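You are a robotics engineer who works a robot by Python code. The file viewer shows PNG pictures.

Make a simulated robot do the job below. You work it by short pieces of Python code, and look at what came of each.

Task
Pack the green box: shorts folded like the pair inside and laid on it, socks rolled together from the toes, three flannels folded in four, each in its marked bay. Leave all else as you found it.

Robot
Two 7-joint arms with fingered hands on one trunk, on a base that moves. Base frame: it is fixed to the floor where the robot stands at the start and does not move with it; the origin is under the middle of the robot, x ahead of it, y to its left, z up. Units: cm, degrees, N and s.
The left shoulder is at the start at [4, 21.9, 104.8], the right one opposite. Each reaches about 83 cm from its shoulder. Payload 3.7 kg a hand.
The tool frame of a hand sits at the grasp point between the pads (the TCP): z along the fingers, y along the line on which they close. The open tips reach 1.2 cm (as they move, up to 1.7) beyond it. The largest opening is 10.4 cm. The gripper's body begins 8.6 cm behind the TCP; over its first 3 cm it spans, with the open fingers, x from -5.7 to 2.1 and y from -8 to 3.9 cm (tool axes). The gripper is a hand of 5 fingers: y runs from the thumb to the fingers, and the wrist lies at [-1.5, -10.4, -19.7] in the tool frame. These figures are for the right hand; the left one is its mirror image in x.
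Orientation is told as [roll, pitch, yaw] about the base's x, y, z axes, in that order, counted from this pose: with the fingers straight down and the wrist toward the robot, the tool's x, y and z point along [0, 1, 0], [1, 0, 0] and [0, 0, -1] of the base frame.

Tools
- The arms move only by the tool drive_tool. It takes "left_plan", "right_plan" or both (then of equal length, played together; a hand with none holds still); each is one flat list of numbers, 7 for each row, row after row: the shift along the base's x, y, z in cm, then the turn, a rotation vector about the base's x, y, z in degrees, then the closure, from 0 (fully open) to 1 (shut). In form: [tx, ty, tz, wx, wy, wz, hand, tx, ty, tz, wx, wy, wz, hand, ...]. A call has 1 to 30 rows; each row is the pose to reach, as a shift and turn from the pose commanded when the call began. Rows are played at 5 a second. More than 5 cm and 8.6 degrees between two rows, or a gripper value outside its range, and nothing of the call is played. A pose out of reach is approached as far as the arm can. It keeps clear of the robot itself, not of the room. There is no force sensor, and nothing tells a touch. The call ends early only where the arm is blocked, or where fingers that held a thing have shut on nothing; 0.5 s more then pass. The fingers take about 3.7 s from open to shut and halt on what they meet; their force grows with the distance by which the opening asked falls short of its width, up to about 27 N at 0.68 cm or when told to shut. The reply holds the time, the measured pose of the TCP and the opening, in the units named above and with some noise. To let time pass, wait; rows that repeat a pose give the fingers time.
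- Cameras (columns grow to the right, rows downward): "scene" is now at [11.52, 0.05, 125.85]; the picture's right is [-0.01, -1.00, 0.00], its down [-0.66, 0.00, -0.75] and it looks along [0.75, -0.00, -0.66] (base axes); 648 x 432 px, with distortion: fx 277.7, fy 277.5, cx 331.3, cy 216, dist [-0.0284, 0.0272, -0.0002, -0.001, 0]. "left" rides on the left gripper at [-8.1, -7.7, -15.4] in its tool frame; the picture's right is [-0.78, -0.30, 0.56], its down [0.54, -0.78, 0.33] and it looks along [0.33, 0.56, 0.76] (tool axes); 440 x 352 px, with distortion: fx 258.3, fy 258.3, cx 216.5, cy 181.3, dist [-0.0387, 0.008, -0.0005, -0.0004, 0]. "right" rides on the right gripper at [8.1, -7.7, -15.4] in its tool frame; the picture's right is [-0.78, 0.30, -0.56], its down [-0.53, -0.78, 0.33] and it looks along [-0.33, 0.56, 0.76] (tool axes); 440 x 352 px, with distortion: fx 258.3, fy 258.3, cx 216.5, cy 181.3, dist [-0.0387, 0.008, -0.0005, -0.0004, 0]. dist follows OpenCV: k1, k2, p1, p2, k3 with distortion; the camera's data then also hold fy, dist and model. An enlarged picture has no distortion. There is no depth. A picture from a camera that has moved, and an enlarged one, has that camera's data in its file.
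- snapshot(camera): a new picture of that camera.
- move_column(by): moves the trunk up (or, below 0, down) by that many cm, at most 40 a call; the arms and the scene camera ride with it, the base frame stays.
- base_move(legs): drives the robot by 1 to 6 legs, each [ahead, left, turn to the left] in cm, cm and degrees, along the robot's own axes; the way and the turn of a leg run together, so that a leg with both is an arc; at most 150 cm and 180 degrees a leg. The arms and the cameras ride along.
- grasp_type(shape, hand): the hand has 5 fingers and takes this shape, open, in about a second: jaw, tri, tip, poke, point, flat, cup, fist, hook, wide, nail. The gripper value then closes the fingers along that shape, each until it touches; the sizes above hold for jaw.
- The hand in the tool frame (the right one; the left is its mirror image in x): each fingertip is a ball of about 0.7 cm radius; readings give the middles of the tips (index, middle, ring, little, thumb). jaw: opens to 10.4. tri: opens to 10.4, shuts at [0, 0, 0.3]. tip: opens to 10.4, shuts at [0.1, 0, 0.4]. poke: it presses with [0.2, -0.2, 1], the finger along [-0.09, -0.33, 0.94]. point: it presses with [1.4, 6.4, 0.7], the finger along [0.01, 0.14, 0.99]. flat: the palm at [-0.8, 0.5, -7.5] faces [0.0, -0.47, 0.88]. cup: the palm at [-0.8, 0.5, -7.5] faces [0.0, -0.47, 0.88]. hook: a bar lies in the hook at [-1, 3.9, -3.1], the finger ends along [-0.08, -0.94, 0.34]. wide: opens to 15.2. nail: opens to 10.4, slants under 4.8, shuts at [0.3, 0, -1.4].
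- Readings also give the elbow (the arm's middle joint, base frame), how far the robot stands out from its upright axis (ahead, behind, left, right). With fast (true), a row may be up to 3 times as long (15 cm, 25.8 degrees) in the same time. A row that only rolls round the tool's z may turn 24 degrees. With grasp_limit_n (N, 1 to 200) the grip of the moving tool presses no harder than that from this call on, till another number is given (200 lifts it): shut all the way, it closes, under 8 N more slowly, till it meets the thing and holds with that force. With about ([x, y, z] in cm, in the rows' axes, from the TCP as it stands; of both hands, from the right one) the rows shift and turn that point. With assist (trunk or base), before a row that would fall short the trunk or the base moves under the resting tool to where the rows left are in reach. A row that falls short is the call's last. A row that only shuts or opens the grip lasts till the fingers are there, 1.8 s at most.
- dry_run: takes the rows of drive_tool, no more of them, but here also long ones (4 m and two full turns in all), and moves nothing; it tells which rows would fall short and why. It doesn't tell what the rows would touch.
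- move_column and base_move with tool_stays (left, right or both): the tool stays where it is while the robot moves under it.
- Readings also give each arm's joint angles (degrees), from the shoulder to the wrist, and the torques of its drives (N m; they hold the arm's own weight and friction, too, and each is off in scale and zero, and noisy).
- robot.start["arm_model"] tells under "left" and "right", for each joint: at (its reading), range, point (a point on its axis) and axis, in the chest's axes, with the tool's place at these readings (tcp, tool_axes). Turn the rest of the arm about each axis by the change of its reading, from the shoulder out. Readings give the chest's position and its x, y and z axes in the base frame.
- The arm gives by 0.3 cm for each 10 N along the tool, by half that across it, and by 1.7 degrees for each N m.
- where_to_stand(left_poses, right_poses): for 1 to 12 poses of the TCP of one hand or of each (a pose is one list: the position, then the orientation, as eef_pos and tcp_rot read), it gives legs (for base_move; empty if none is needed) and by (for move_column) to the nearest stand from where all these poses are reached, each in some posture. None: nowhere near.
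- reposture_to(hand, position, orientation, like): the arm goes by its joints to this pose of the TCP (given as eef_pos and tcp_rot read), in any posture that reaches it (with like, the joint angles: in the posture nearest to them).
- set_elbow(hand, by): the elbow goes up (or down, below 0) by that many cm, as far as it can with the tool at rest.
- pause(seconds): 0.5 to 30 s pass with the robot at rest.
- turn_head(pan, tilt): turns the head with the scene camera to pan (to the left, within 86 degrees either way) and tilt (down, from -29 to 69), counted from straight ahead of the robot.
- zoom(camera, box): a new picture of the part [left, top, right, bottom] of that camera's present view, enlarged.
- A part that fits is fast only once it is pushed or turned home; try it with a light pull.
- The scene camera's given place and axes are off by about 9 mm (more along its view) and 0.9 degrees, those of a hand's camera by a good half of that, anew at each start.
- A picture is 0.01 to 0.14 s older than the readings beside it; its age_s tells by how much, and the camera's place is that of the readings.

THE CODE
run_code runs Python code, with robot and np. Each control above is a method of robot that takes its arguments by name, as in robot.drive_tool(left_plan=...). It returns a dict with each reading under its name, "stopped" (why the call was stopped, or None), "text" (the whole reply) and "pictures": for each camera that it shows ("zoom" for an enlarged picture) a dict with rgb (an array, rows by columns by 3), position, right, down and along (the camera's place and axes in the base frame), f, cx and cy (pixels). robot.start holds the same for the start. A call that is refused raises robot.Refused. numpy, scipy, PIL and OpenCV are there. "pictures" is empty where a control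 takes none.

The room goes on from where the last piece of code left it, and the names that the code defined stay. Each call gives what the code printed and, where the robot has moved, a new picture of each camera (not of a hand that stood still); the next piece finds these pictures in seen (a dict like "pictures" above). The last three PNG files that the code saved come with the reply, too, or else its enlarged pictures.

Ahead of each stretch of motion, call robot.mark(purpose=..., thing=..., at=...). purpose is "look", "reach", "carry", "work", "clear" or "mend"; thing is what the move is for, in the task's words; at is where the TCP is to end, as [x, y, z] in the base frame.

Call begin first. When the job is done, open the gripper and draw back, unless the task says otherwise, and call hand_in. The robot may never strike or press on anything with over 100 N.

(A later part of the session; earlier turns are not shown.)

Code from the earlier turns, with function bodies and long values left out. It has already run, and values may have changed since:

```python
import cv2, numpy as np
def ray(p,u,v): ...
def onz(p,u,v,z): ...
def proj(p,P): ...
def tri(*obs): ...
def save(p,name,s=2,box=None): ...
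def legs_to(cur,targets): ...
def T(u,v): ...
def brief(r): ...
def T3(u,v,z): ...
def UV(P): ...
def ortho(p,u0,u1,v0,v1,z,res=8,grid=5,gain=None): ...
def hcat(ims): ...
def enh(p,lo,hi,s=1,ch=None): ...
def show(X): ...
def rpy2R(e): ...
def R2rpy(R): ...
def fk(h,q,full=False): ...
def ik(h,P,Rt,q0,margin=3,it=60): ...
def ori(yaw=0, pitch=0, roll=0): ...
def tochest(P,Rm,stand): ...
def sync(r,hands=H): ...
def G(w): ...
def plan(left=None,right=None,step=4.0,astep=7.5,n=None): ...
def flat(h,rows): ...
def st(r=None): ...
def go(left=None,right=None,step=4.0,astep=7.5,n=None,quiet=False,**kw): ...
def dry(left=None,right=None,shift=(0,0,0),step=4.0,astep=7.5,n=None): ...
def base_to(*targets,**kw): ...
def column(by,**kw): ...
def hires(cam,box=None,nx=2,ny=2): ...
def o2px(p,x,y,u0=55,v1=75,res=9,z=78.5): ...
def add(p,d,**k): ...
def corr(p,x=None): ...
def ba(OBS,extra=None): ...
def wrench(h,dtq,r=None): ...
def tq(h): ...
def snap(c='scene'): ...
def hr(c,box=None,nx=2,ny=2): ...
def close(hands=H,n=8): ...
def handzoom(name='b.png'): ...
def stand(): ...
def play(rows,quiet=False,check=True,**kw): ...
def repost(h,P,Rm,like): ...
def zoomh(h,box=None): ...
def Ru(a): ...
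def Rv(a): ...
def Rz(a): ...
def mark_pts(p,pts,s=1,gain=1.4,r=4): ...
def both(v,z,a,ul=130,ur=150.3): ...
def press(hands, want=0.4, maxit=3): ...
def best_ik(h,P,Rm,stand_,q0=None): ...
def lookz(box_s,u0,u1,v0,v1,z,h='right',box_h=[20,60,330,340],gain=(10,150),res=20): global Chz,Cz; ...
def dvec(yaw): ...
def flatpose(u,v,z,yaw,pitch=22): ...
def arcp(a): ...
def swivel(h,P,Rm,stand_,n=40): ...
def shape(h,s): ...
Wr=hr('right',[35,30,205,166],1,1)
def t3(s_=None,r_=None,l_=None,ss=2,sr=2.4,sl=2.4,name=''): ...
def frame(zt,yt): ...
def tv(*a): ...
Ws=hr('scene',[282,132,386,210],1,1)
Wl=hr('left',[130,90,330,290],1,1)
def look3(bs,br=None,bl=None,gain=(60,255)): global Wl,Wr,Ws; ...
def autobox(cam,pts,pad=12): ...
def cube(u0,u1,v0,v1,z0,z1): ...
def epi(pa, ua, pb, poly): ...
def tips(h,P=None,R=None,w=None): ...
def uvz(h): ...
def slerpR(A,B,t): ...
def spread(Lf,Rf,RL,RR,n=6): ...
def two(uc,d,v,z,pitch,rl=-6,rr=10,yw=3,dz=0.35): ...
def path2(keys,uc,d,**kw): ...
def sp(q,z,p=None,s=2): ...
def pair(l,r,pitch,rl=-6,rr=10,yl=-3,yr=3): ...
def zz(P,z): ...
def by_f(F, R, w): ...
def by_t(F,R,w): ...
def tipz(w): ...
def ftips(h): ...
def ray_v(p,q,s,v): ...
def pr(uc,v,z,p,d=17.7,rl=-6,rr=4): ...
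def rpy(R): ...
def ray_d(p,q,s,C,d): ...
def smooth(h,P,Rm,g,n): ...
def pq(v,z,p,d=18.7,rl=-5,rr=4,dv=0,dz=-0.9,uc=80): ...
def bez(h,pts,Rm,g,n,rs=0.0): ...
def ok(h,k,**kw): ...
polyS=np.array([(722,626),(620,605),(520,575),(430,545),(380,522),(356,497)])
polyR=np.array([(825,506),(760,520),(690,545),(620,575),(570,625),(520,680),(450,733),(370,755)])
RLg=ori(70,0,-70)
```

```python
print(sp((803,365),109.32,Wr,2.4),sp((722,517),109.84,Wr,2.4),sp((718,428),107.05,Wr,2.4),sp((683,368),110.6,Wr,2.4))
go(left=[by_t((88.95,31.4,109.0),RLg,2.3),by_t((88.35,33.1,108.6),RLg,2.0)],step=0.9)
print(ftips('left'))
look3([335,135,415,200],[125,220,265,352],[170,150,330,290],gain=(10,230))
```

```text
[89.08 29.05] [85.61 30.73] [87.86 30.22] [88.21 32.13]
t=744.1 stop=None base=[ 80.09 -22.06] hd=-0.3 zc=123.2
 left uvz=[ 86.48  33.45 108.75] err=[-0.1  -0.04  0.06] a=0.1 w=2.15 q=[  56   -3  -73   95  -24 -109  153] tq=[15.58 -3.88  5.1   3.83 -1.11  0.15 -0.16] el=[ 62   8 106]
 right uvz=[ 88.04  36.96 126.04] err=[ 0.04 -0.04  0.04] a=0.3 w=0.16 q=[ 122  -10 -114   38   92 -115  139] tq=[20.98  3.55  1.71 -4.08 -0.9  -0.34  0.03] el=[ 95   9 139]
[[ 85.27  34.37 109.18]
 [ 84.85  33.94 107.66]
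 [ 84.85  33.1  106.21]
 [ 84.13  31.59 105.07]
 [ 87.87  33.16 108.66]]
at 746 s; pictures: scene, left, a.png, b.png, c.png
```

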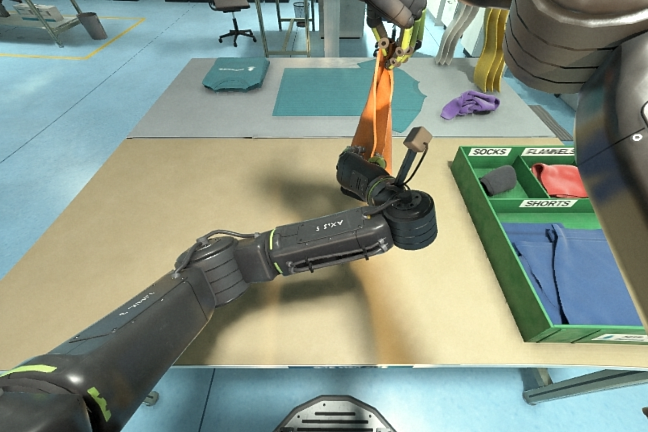

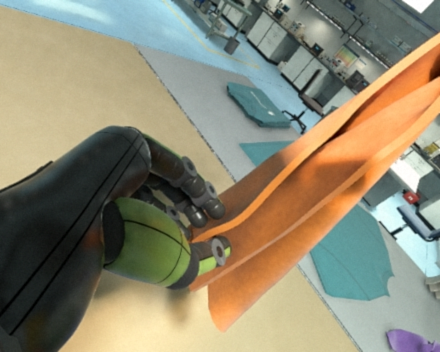

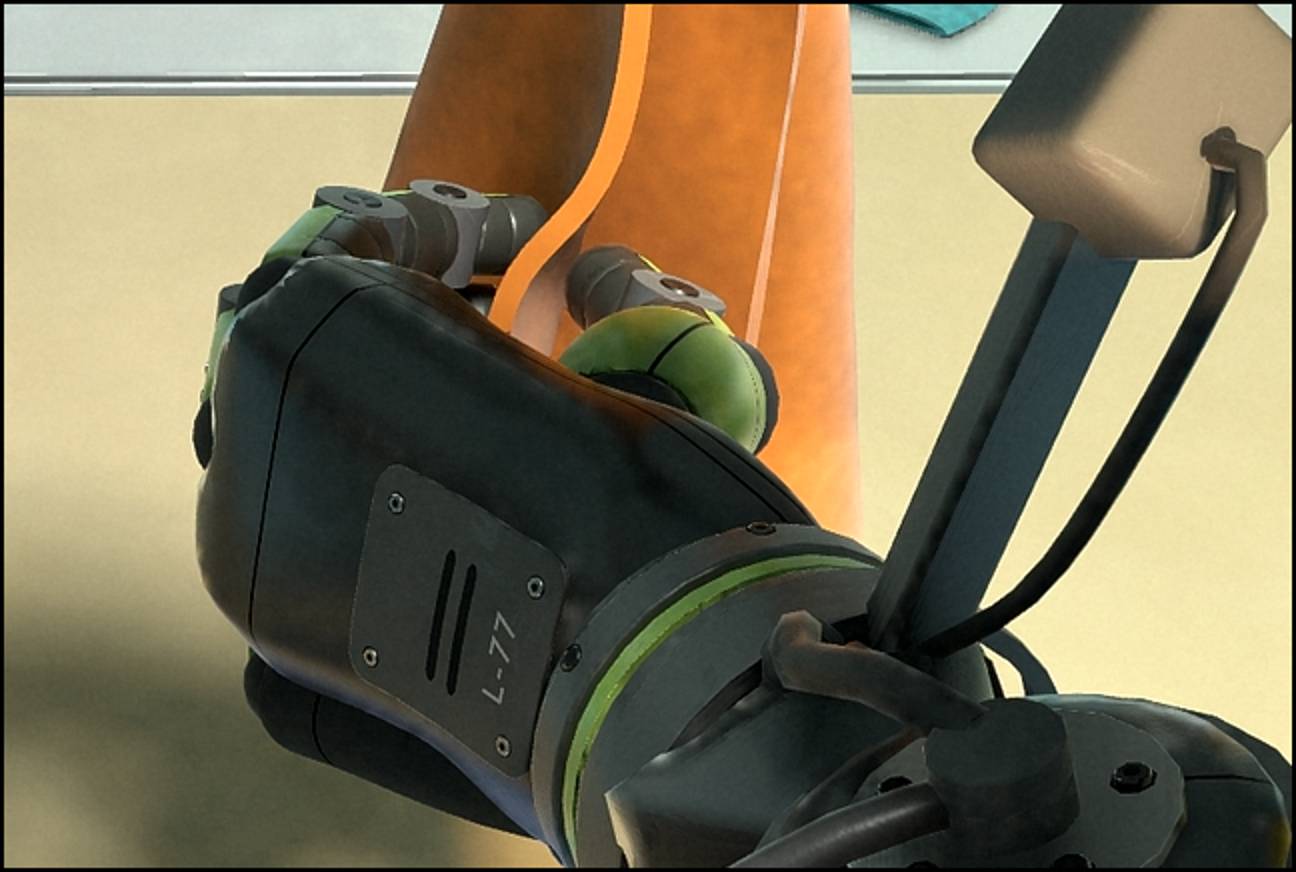

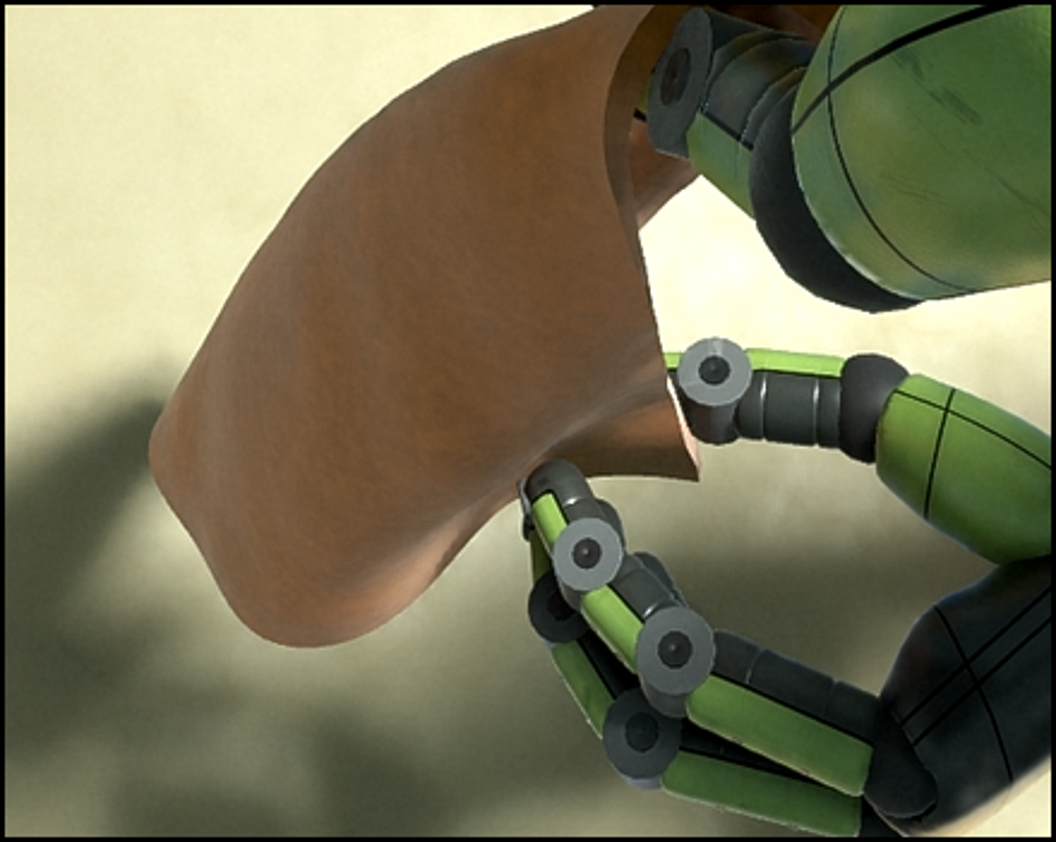

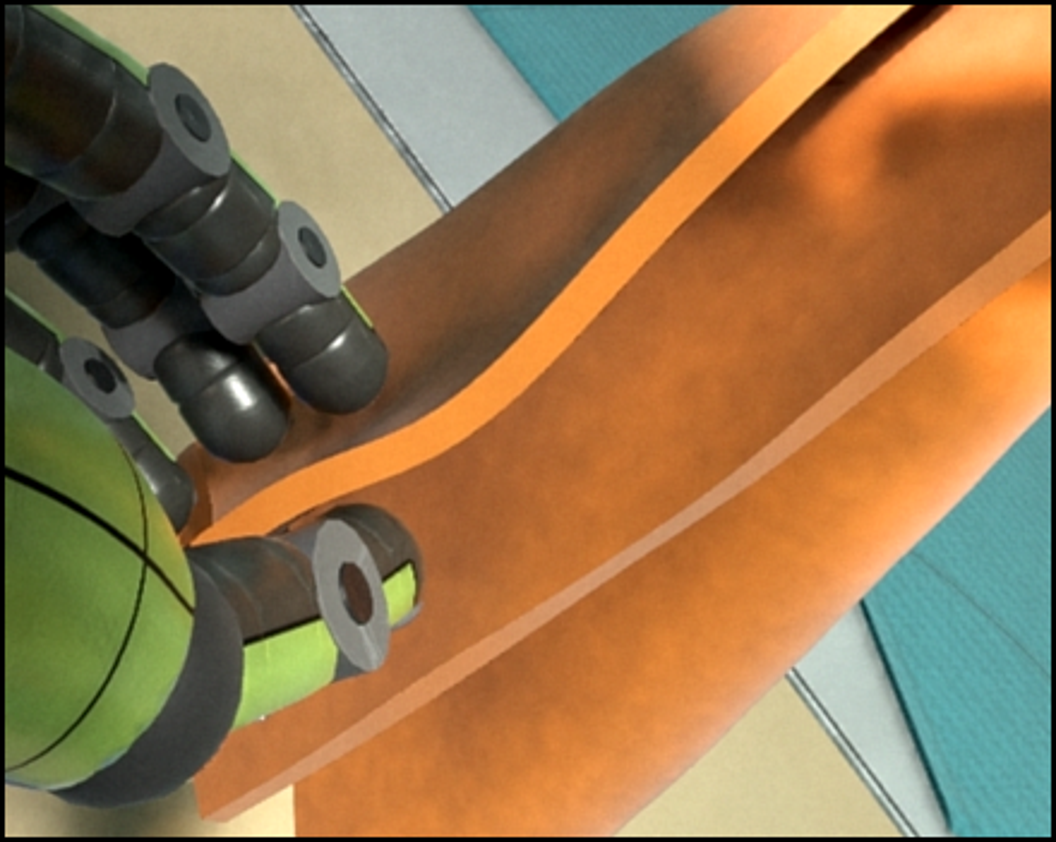

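```python
go(left=[(T3(86.65,33.55,108.7),None,1.0),(None,None,1.0)],n=[6,2])
look3([335,135,415,200],[125,220,265,352],[170,150,330,290],gain=(10,230))
print(np.linalg.norm(uvz('left')-uvz('right')))
```

```text
t=749.0 stop=None base=[ 80.09 -22.06] hd=-0.3 zc=123.3
 left uvz=[ 86.56  33.52 108.78] err=[-0.09 -0.03  0.08] a=0.1 w=0.47 q=[  59   -2  -76   95  -19 -110  157] tq=[15.27 -3.87  5.08  3.3  -1.02  0.13 -0.09] el=[ 61   9 108]
 right uvz=[ 88.05  36.95 126.04] err=[ 0.05 -0.05  0.04] a=0.3 w=0.16 q=[ 122  -10 -114   39   92 -115  139] tq=[20.75  3.4   1.73 -4.27 -1.04 -0.28  0.03] el=[ 95   9 139]
17.69222993293949
at 751 s; pictures: scene, left, a.png, b.png, c.png
```

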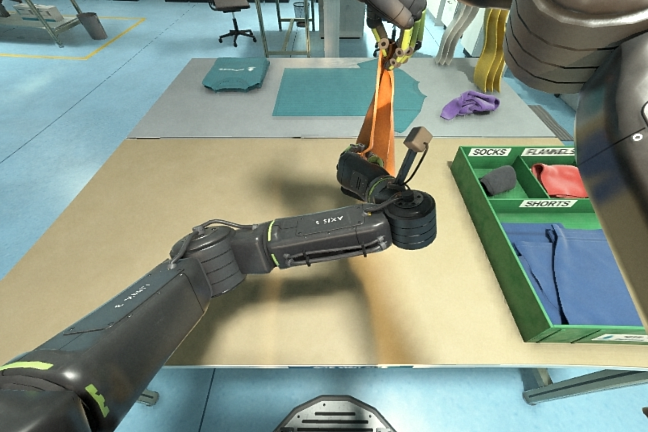

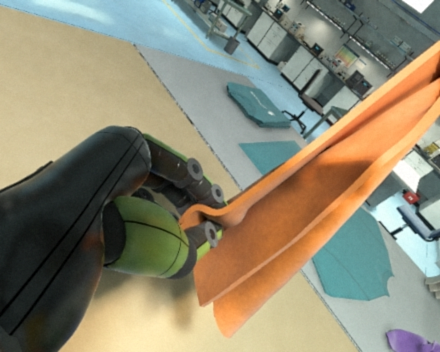

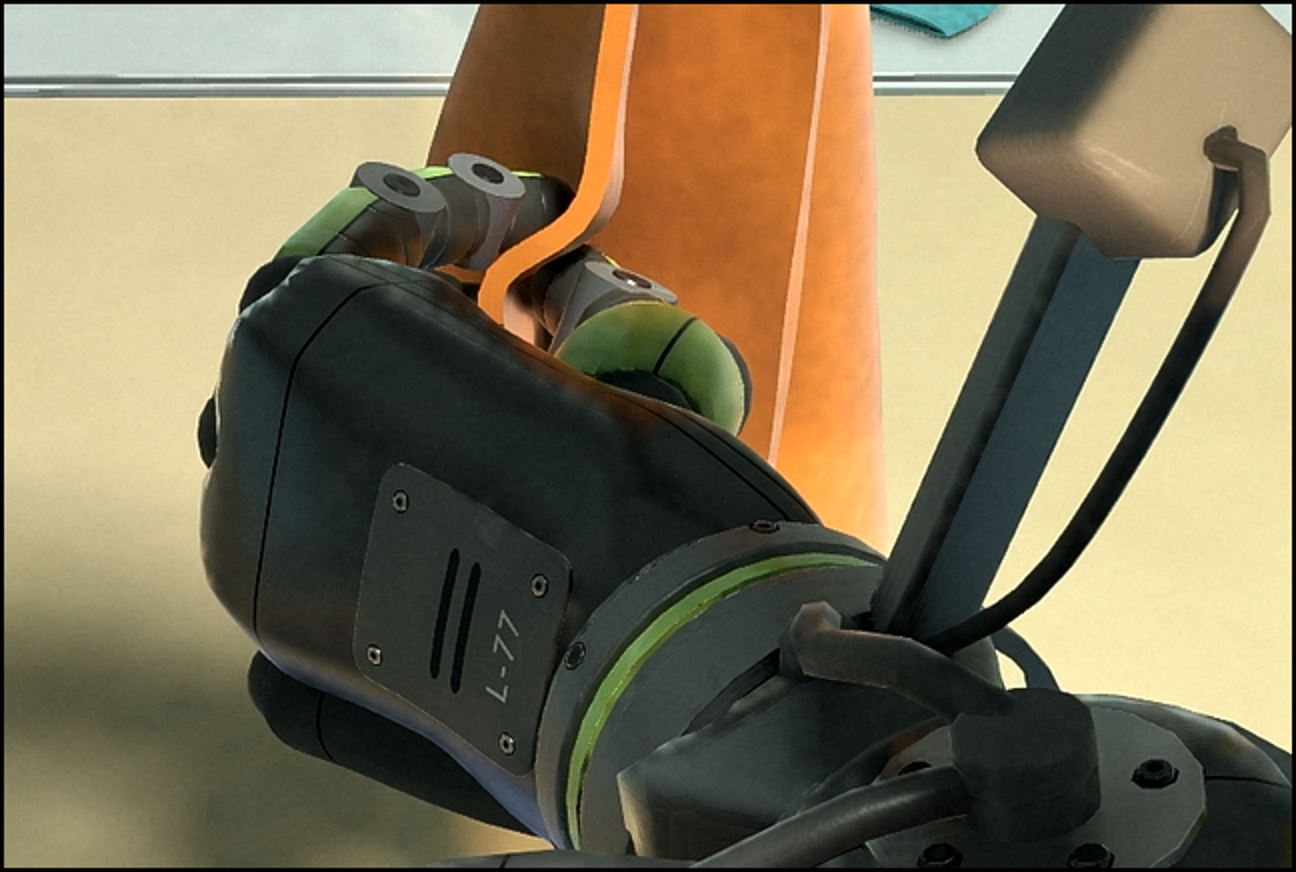

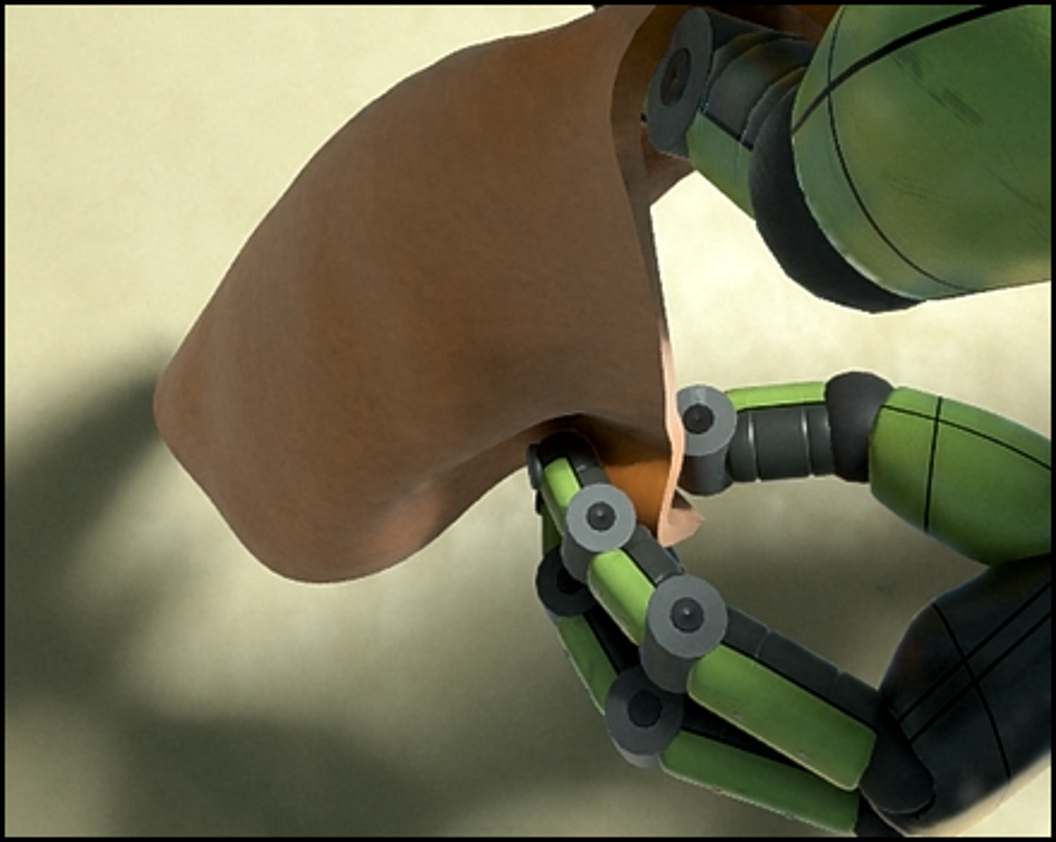

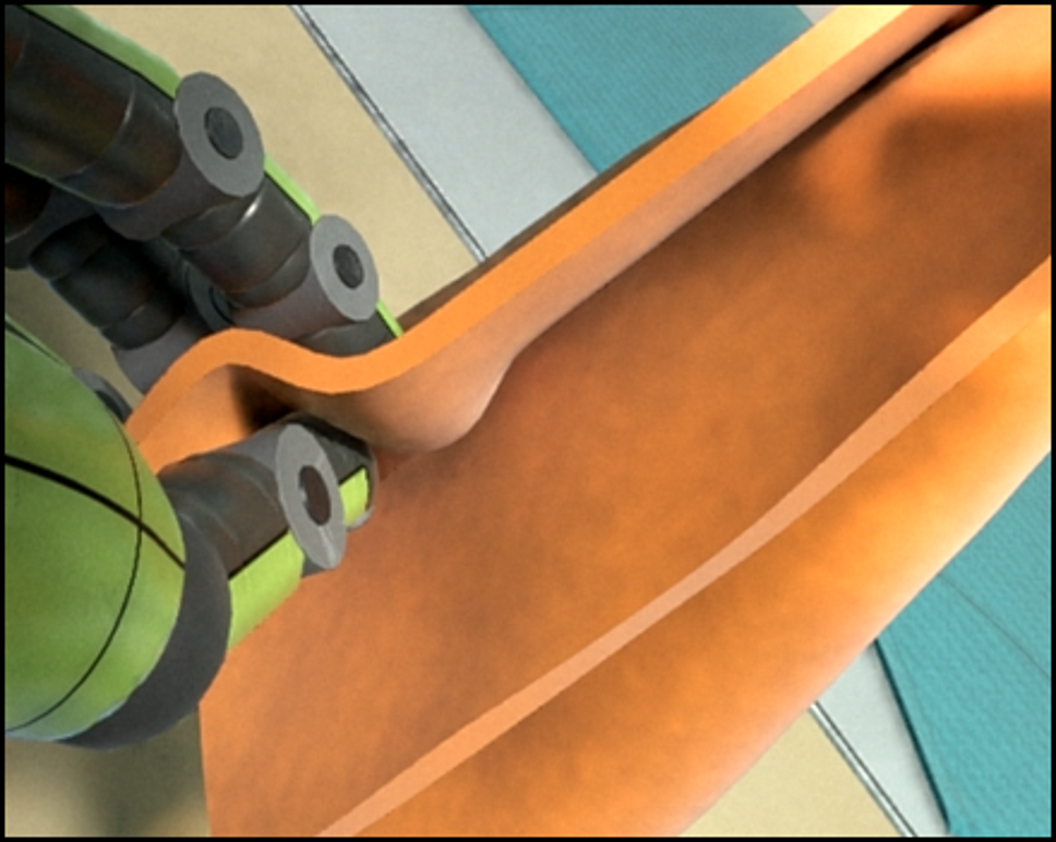

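```python
def spread2(L0,R0_,RL0,RR0,Lf,Rf,RL,RR,n=8,slack=1.0):
    L0,R0_,Lf,Rf=[np.array(x,float) for x in (L0,R0_,Lf,Rf)];r0=R0_-L0;r1=Rf-Lf;kl=[];kr=[]
    a=np.arccos(r0@r1/np.linalg.norm(r0)/np.linalg.norm(r1))
    for t in np.linspace(0,1,n+1)[1:]:
        d=np.sin((1-t)*a)*r0/np.linalg.norm(r0)+np.sin(t*a)*r1/np.linalg.norm(r1);d/=np.linalg.norm(d)
        ln=(1-t)*np.linalg.norm(r0)+t*np.linalg.norm(r1)-slack*np.sin(np.pi*t)
        L=L0+t*(Lf-L0);R=L+d*ln
        kl.append((T3(*L),slerpR(RL0,RL,t),None));kr.append((T3(*R),slerpR(RR0,RR,t),None))
    return kl,kr
L1,R1=(82.5,29,109.5),(87.5,32.5,125);RL1,RR1=ori(30,0,-62),ori(-38,0,12)
kl,kr=spread2(L1,R1,RL1,RR1,(71.3,23.5,106.8),(88.7,23.5,106.5),ori(-3,0,-12),ori(3,0,10))
kl=[(T3(*L1),RL1,None)]+kl;kr=[(T3(*R1),RR1,None)]+kr
dry(left=kl,right=kr,step=3.5,astep=6)
```

```text
27 rows: every row is in reach
left fingertips at the last pose, as now bent (base frame): [[124.1, 8.7, 106.8], [122.2, 9.3, 106.4], [120.4, 9.0, 106.3], [118.6, 9.6, 107.1], [122.8, 8.0, 106.8]]
right fingertips at the last pose, as now bent (base frame): [[139.6, 6.6, 106.2], [141.4, 6.6, 105.9], [142.8, 5.7, 105.9], [144.5, 5.9, 107.0], [140.4, 5.6, 106.5]]
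at 752 s; pictures: scene
```

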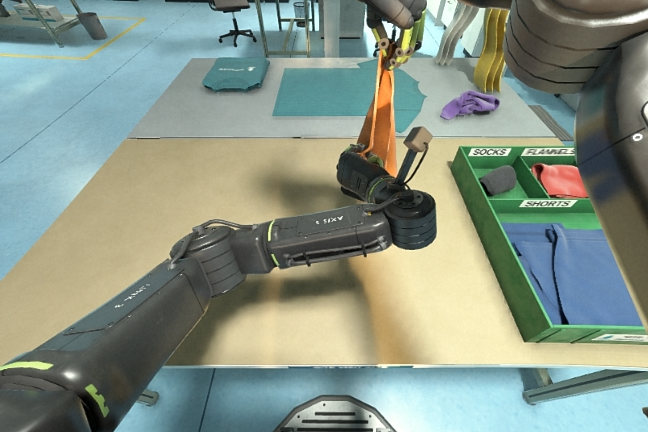

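```python
robot.mark(purpose='work',thing='orange flannel',at=list(T3(88.7,23.5,106.5)))
go(left=kl,right=kr,step=3.5,astep=6)
bs=autobox('scene',cube(65,95,18,30,80,111),6);look3(bs,[0,120,300,352],[140,120,440,352],gain=(10,220))
```

```text
t=757.9 stop=None base=[ 80.09 -22.06] hd=-0.3 zc=123.2
 left uvz=[ 71.2   23.46 106.82] err=[-0.1  -0.04  0.02] a=0.2 w=0.08 q=[ 81  45 -74 124  57 -82  79] tq=[14.45  0.38  6.2   0.62 -0.83  0.49 -0.13] el=[ 37   5 120]
 right uvz=[ 88.79  23.41 106.52] err=[ 0.09 -0.09  0.02] a=0.1 w=0.12 q=[ 110   42 -108  124   63  -64   92] tq=[15.45 -0.43  5.38 -1.55 -0.93  0.1  -0.02] el=[122   5 131]
at 760 s; pictures: scene, right, left, a.png, b.png, c.png
```

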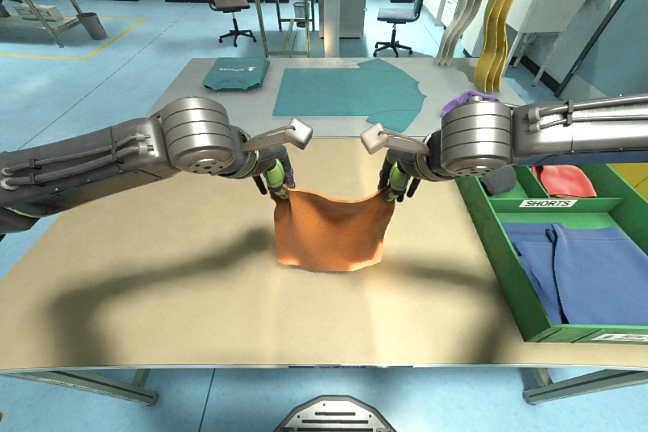

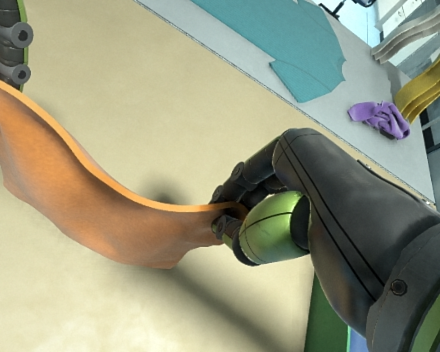

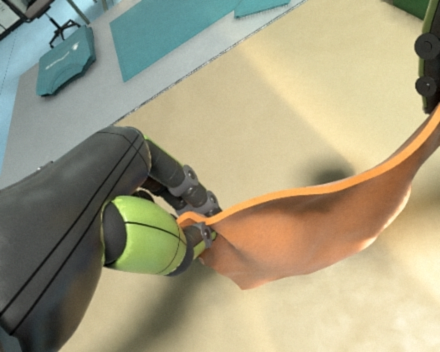

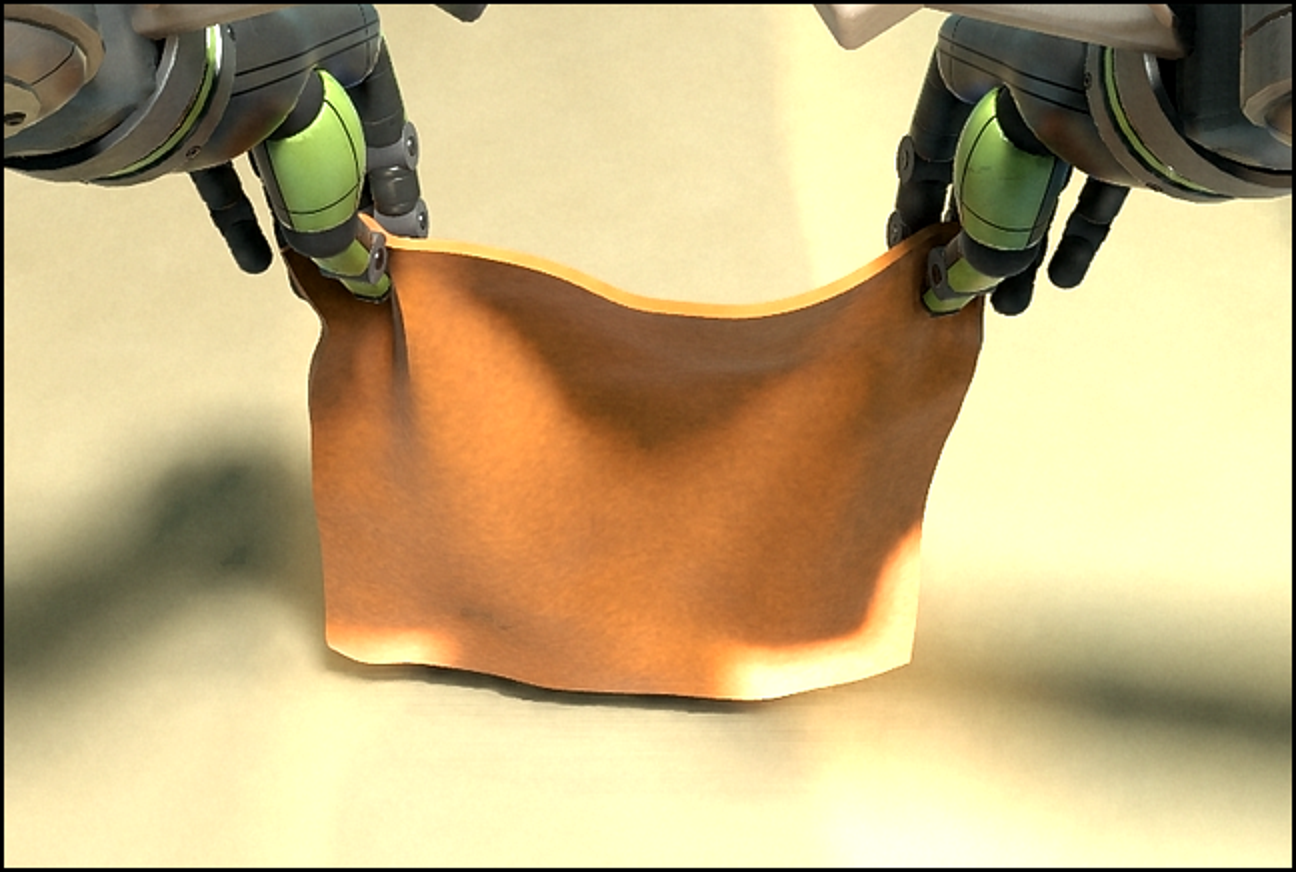

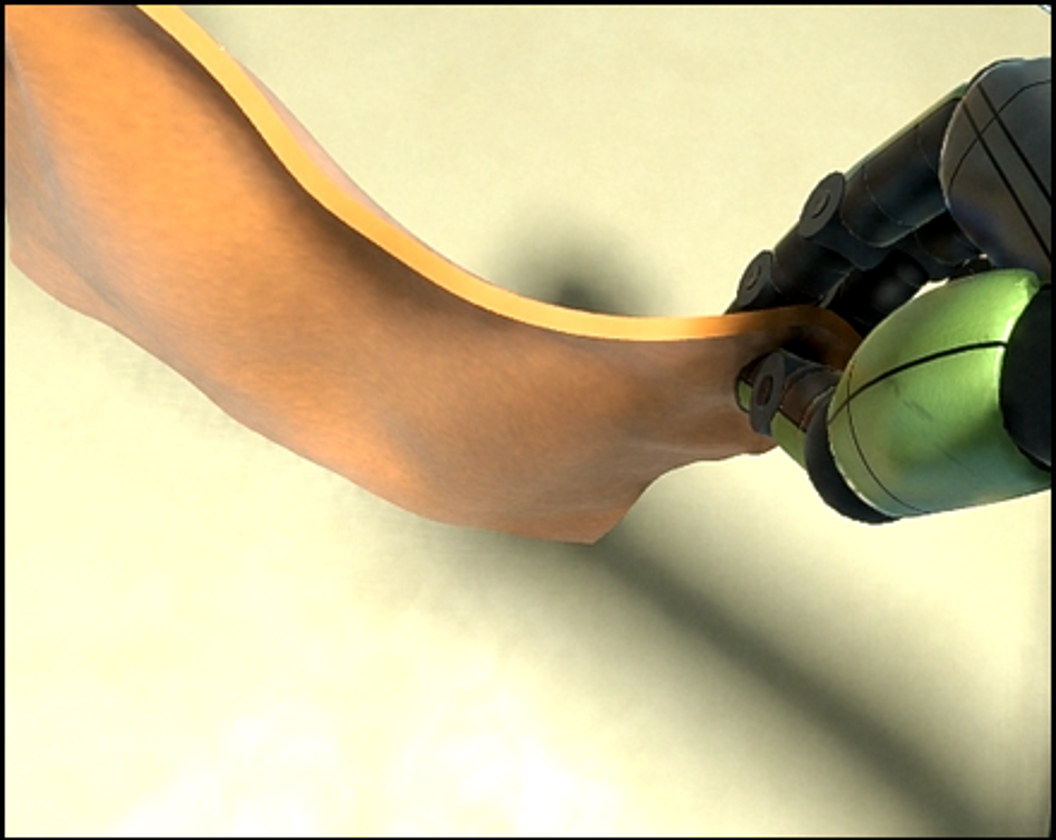

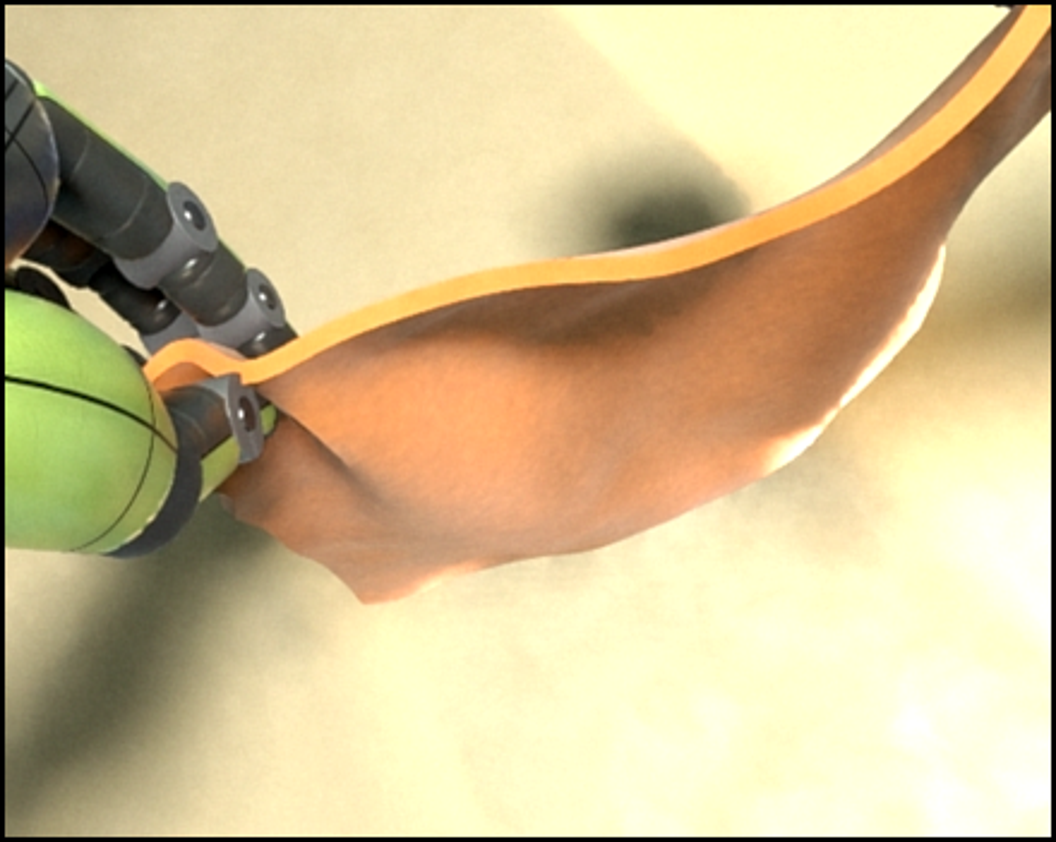

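```python
t3((327,643),(10,258),None,name='BL s+r');t3((360,662),None,(365,603),name='BL bulge')
t3((911,662),(594,543),(922,325),name='BR')
poly=np.array([(360,215),(390,241),(460,247),(540,266),(620,298),(720,312),(800,302),(870,268),(930,233),(955,225)])
pts=[epi(Wl,np.array(q)/2.4,Ws,poly/2) for q in [(190,348),(255,372),(340,330),(450,292),(560,271),(680,258),(800,215),(920,145),(1030,20)]]
pts+= [epi(Wr,np.array(q)/2.4,Ws,poly/2) for q in [(740,325),(810,315)]]
pts=np.array(pts)[1:-1];print(np.linalg.norm(np.diff(pts,axis=0),axis=1).sum(),pts[-1,0]-pts[0,0])
print(sp((327,643),83.3),sp((360,662),83.3),sp((911,662),83.3))
```

```text
BL s+r [65.98 23.73 84.28] [0.01, 0.01]
BL bulge [66.35 23.79 83.01] [0.92, 0.92]
BR [92.06 24.57 81.43] [0.11, 0.28, 0.21]
[ 70.89  24.05 109.69] 0.0
[ 71.91  22.93 109.68] 0.0
[ 73.61  23.01 109.37] 0.0
[ 75.67  22.8  109.  ] 0.01
[ 77.54  22.3  108.66] 0.0
[ 79.34  21.52 108.54] 0.01
[ 81.33  21.25 108.42] 0.01
[ 83.54  21.39 108.33] 0.01
[ 86.15  22.35 108.5 ] 0.0
[ 87.76  23.76 108.17] 0.0
[ 89.13  24.91 108.04] 0.0
16.941003333946213 15.84562961779227
[65.74 24.32] [67.34 23.36] [91.78 23.44]
at 760 s; pictures: none, as the robot has not moved
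```

```python
def pq(v,z,p,d=18.3,rl=-6,rr=5,dv=0,dz=-0.5,uc=80): return pair((uc-d/2,v+dv,z+dz),(uc+d/2,v,z),p,rl=rl,rr=rr)
K=[pq(23.8,105.6,0),pq(25.5,103.8,-2),pq(29.5,101.3,-5),pq(36,96.5,-10,dv=-0.3,dz=-0.4),pq(42.5,90.5,-12,dv=-0.7,dz=-0.1),pq(46,87.3,-12,dv=-0.8,dz=0.1)]
kl=[k[0] for k in K];kr=[k[1] for k in K]
robot.mark(purpose='work',thing='orange flannel',at=list(T3(89.2,46,87.3)))
go(left=kl,right=kr,step=2.0,astep=4)
bs=autobox('scene',cube(64,96,18,50,80,90),6);look3(bs,[0,120,300,352],[140,120,440,352],gain=(10,240))
```

```text
t=764.8 stop=None base=[ 80.09 -22.06] hd=-0.3 zc=123.2
 left uvz=[70.81 45.22 87.51] err=[-0.04  0.02  0.11] a=0.2 w=0.08 q=[ 72   8 -78  35  66 -56  28] tq=[21.82 -0.58  3.61  2.18 -0.26  0.43 -0.05] el=[ 56  12 114]
 right uvz=[89.05 45.88 87.35] err=[-0.1  -0.12  0.05] a=0.4 w=0.12 q=[  79    4 -102   28   89  -49   27] tq=[24.57  0.4   2.19 -1.6  -0.26  0.44  0.01] el=[102  13 117]
at 765 s; pictures: scene, right, left, a.png, b.png, c.png
```

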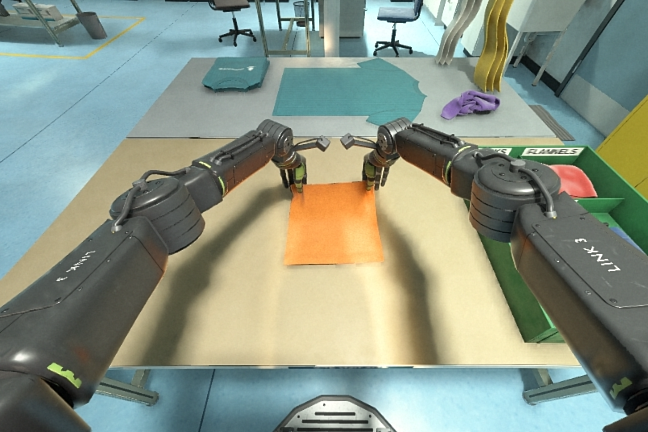

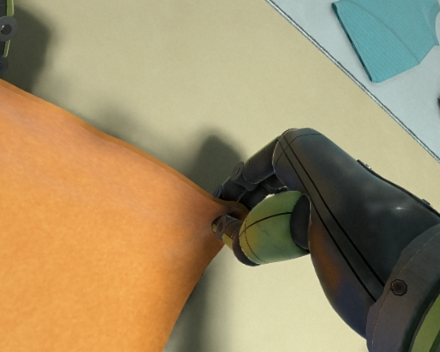

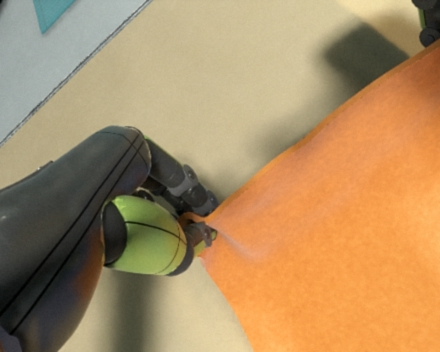

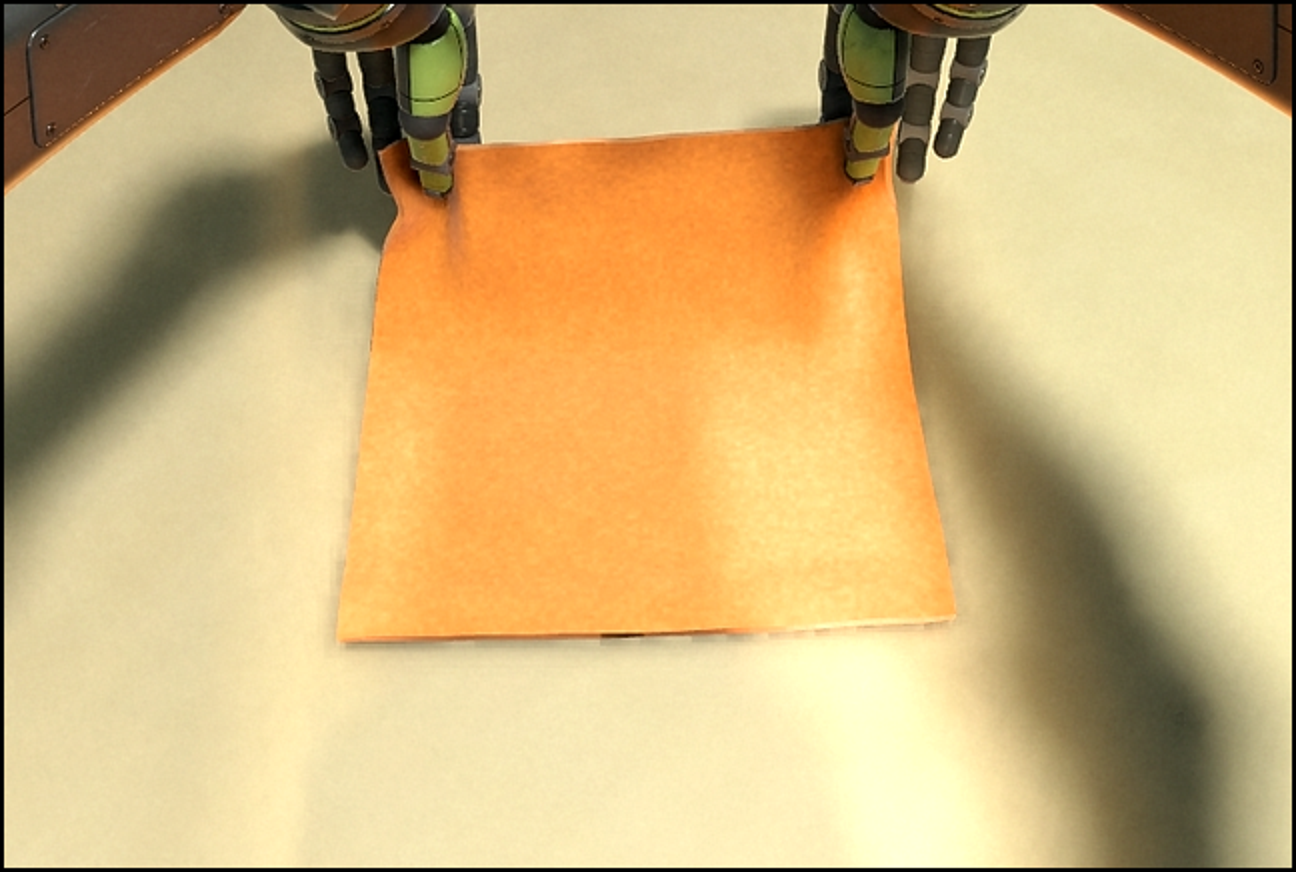

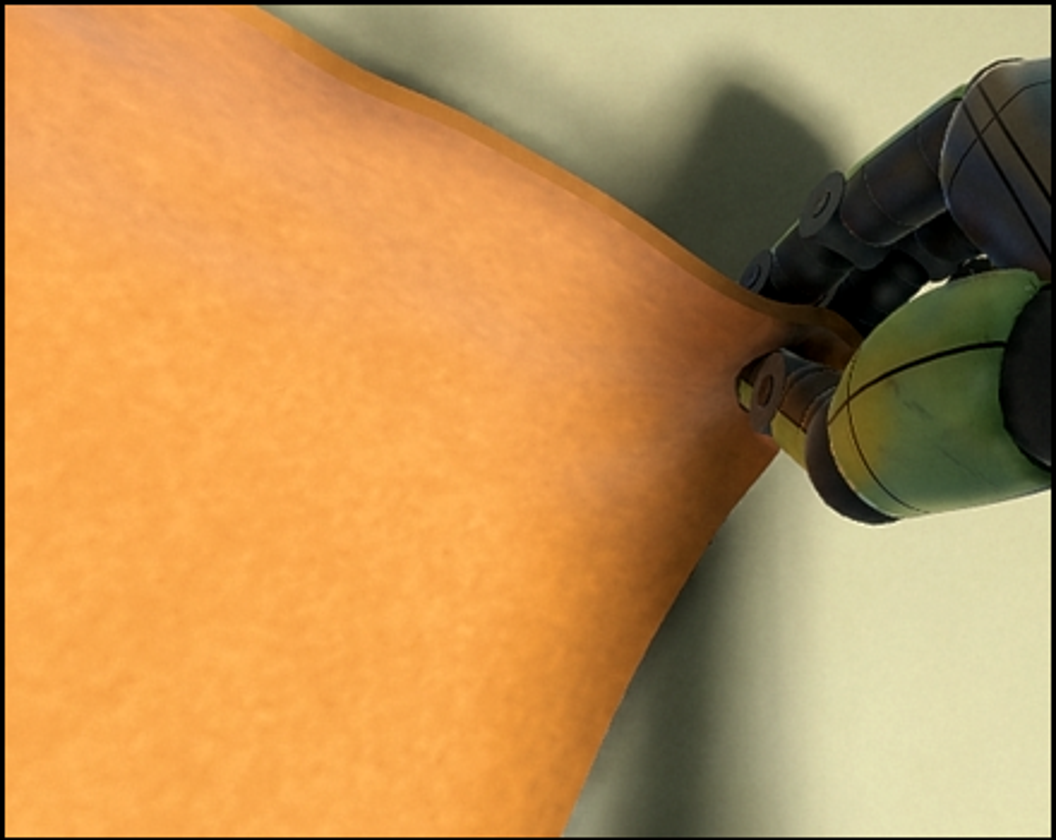

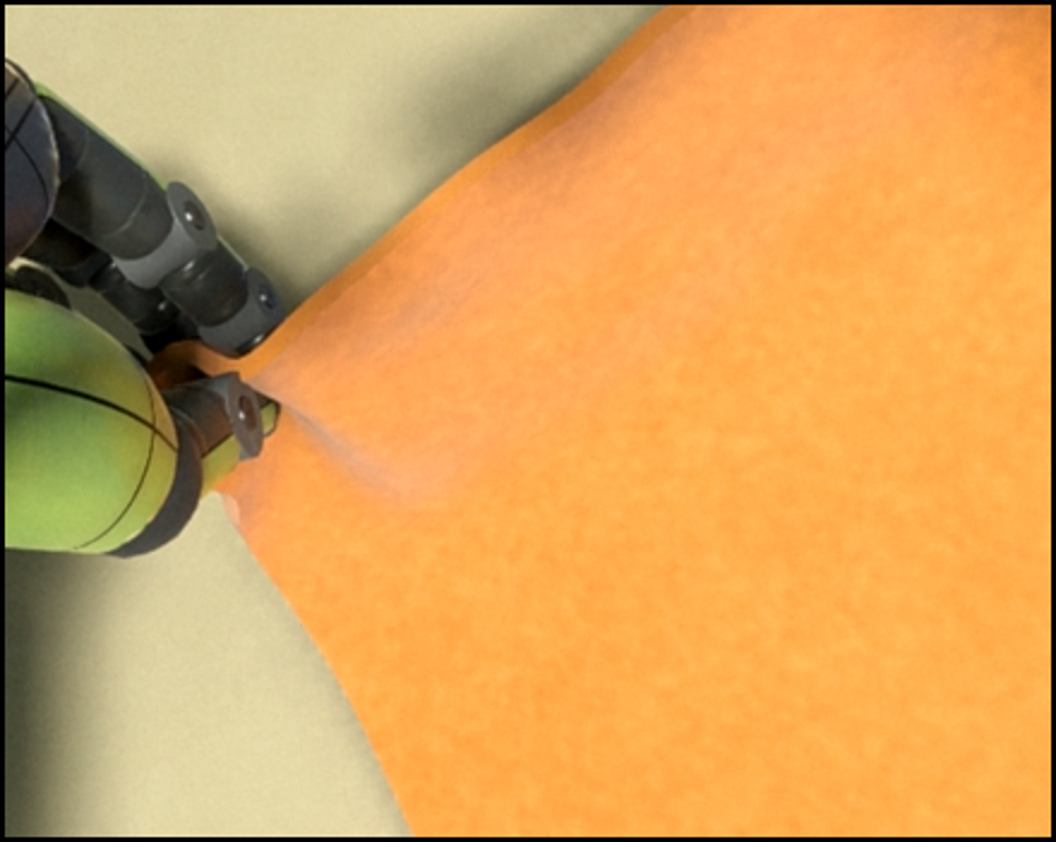

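```python
for q in [(339,639),(955,617),(372,350),(908,350)]:print(q,sp(q,80.8))
K=[pq(43,89.2,0,dv=-0.7,dz=0,uc=80.05),pq(38.8,89.6,14,dv=-0.7,dz=0,uc=80.2),pq(34.3,87.8,27,dv=-0.7,dz=0.1,uc=80.35),pq(29.7,84.2,38,dv=-0.7,dz=0.3,uc=80.5)]
kl=[k[0] for k in K];kr=[k[1] for k in K]
robot.mark(purpose='work',thing='orange flannel',at=list(T3(89.6,29,83.4)))
go(left=kl,right=kr,step=1.8,astep=5)
bs=autobox('scene',cube(62,96,20,42,80,88),4);look3(bs,[0,120,300,352],[140,120,440,352],gain=(10,240))
```

```text
(339, 639) [67.09 24.96]
(955, 617) [92.9 26.1]
(372, 350) [66.85 40.67]
(908, 350) [92.37 40.73]
t=768.9 stop=None base=[ 80.09 -22.06] hd=-0.3 zc=123.2
 left uvz=[71.2  28.98 84.51] err=[-0.15 -0.02  0.01] a=0.3 w=0.08 q=[ 41  38 -88 104 -38 -62 106] tq=[12.15  1.17  5.12  3.98 -1.17 -0.22 -0.05] el=[ 41  -1 103]
 right uvz=[89.57 29.64 84.15] err=[-0.08 -0.06 -0.05] a=0.2 w=0.08 q=[  65   32 -119  102  -29  -73  125] tq=[15.31  1.04  4.16  1.6  -1.23 -0.62 -0.04] el=[117   6 110]
at 769 s; pictures: scene, right, left, a.png, b.png, c.png
```

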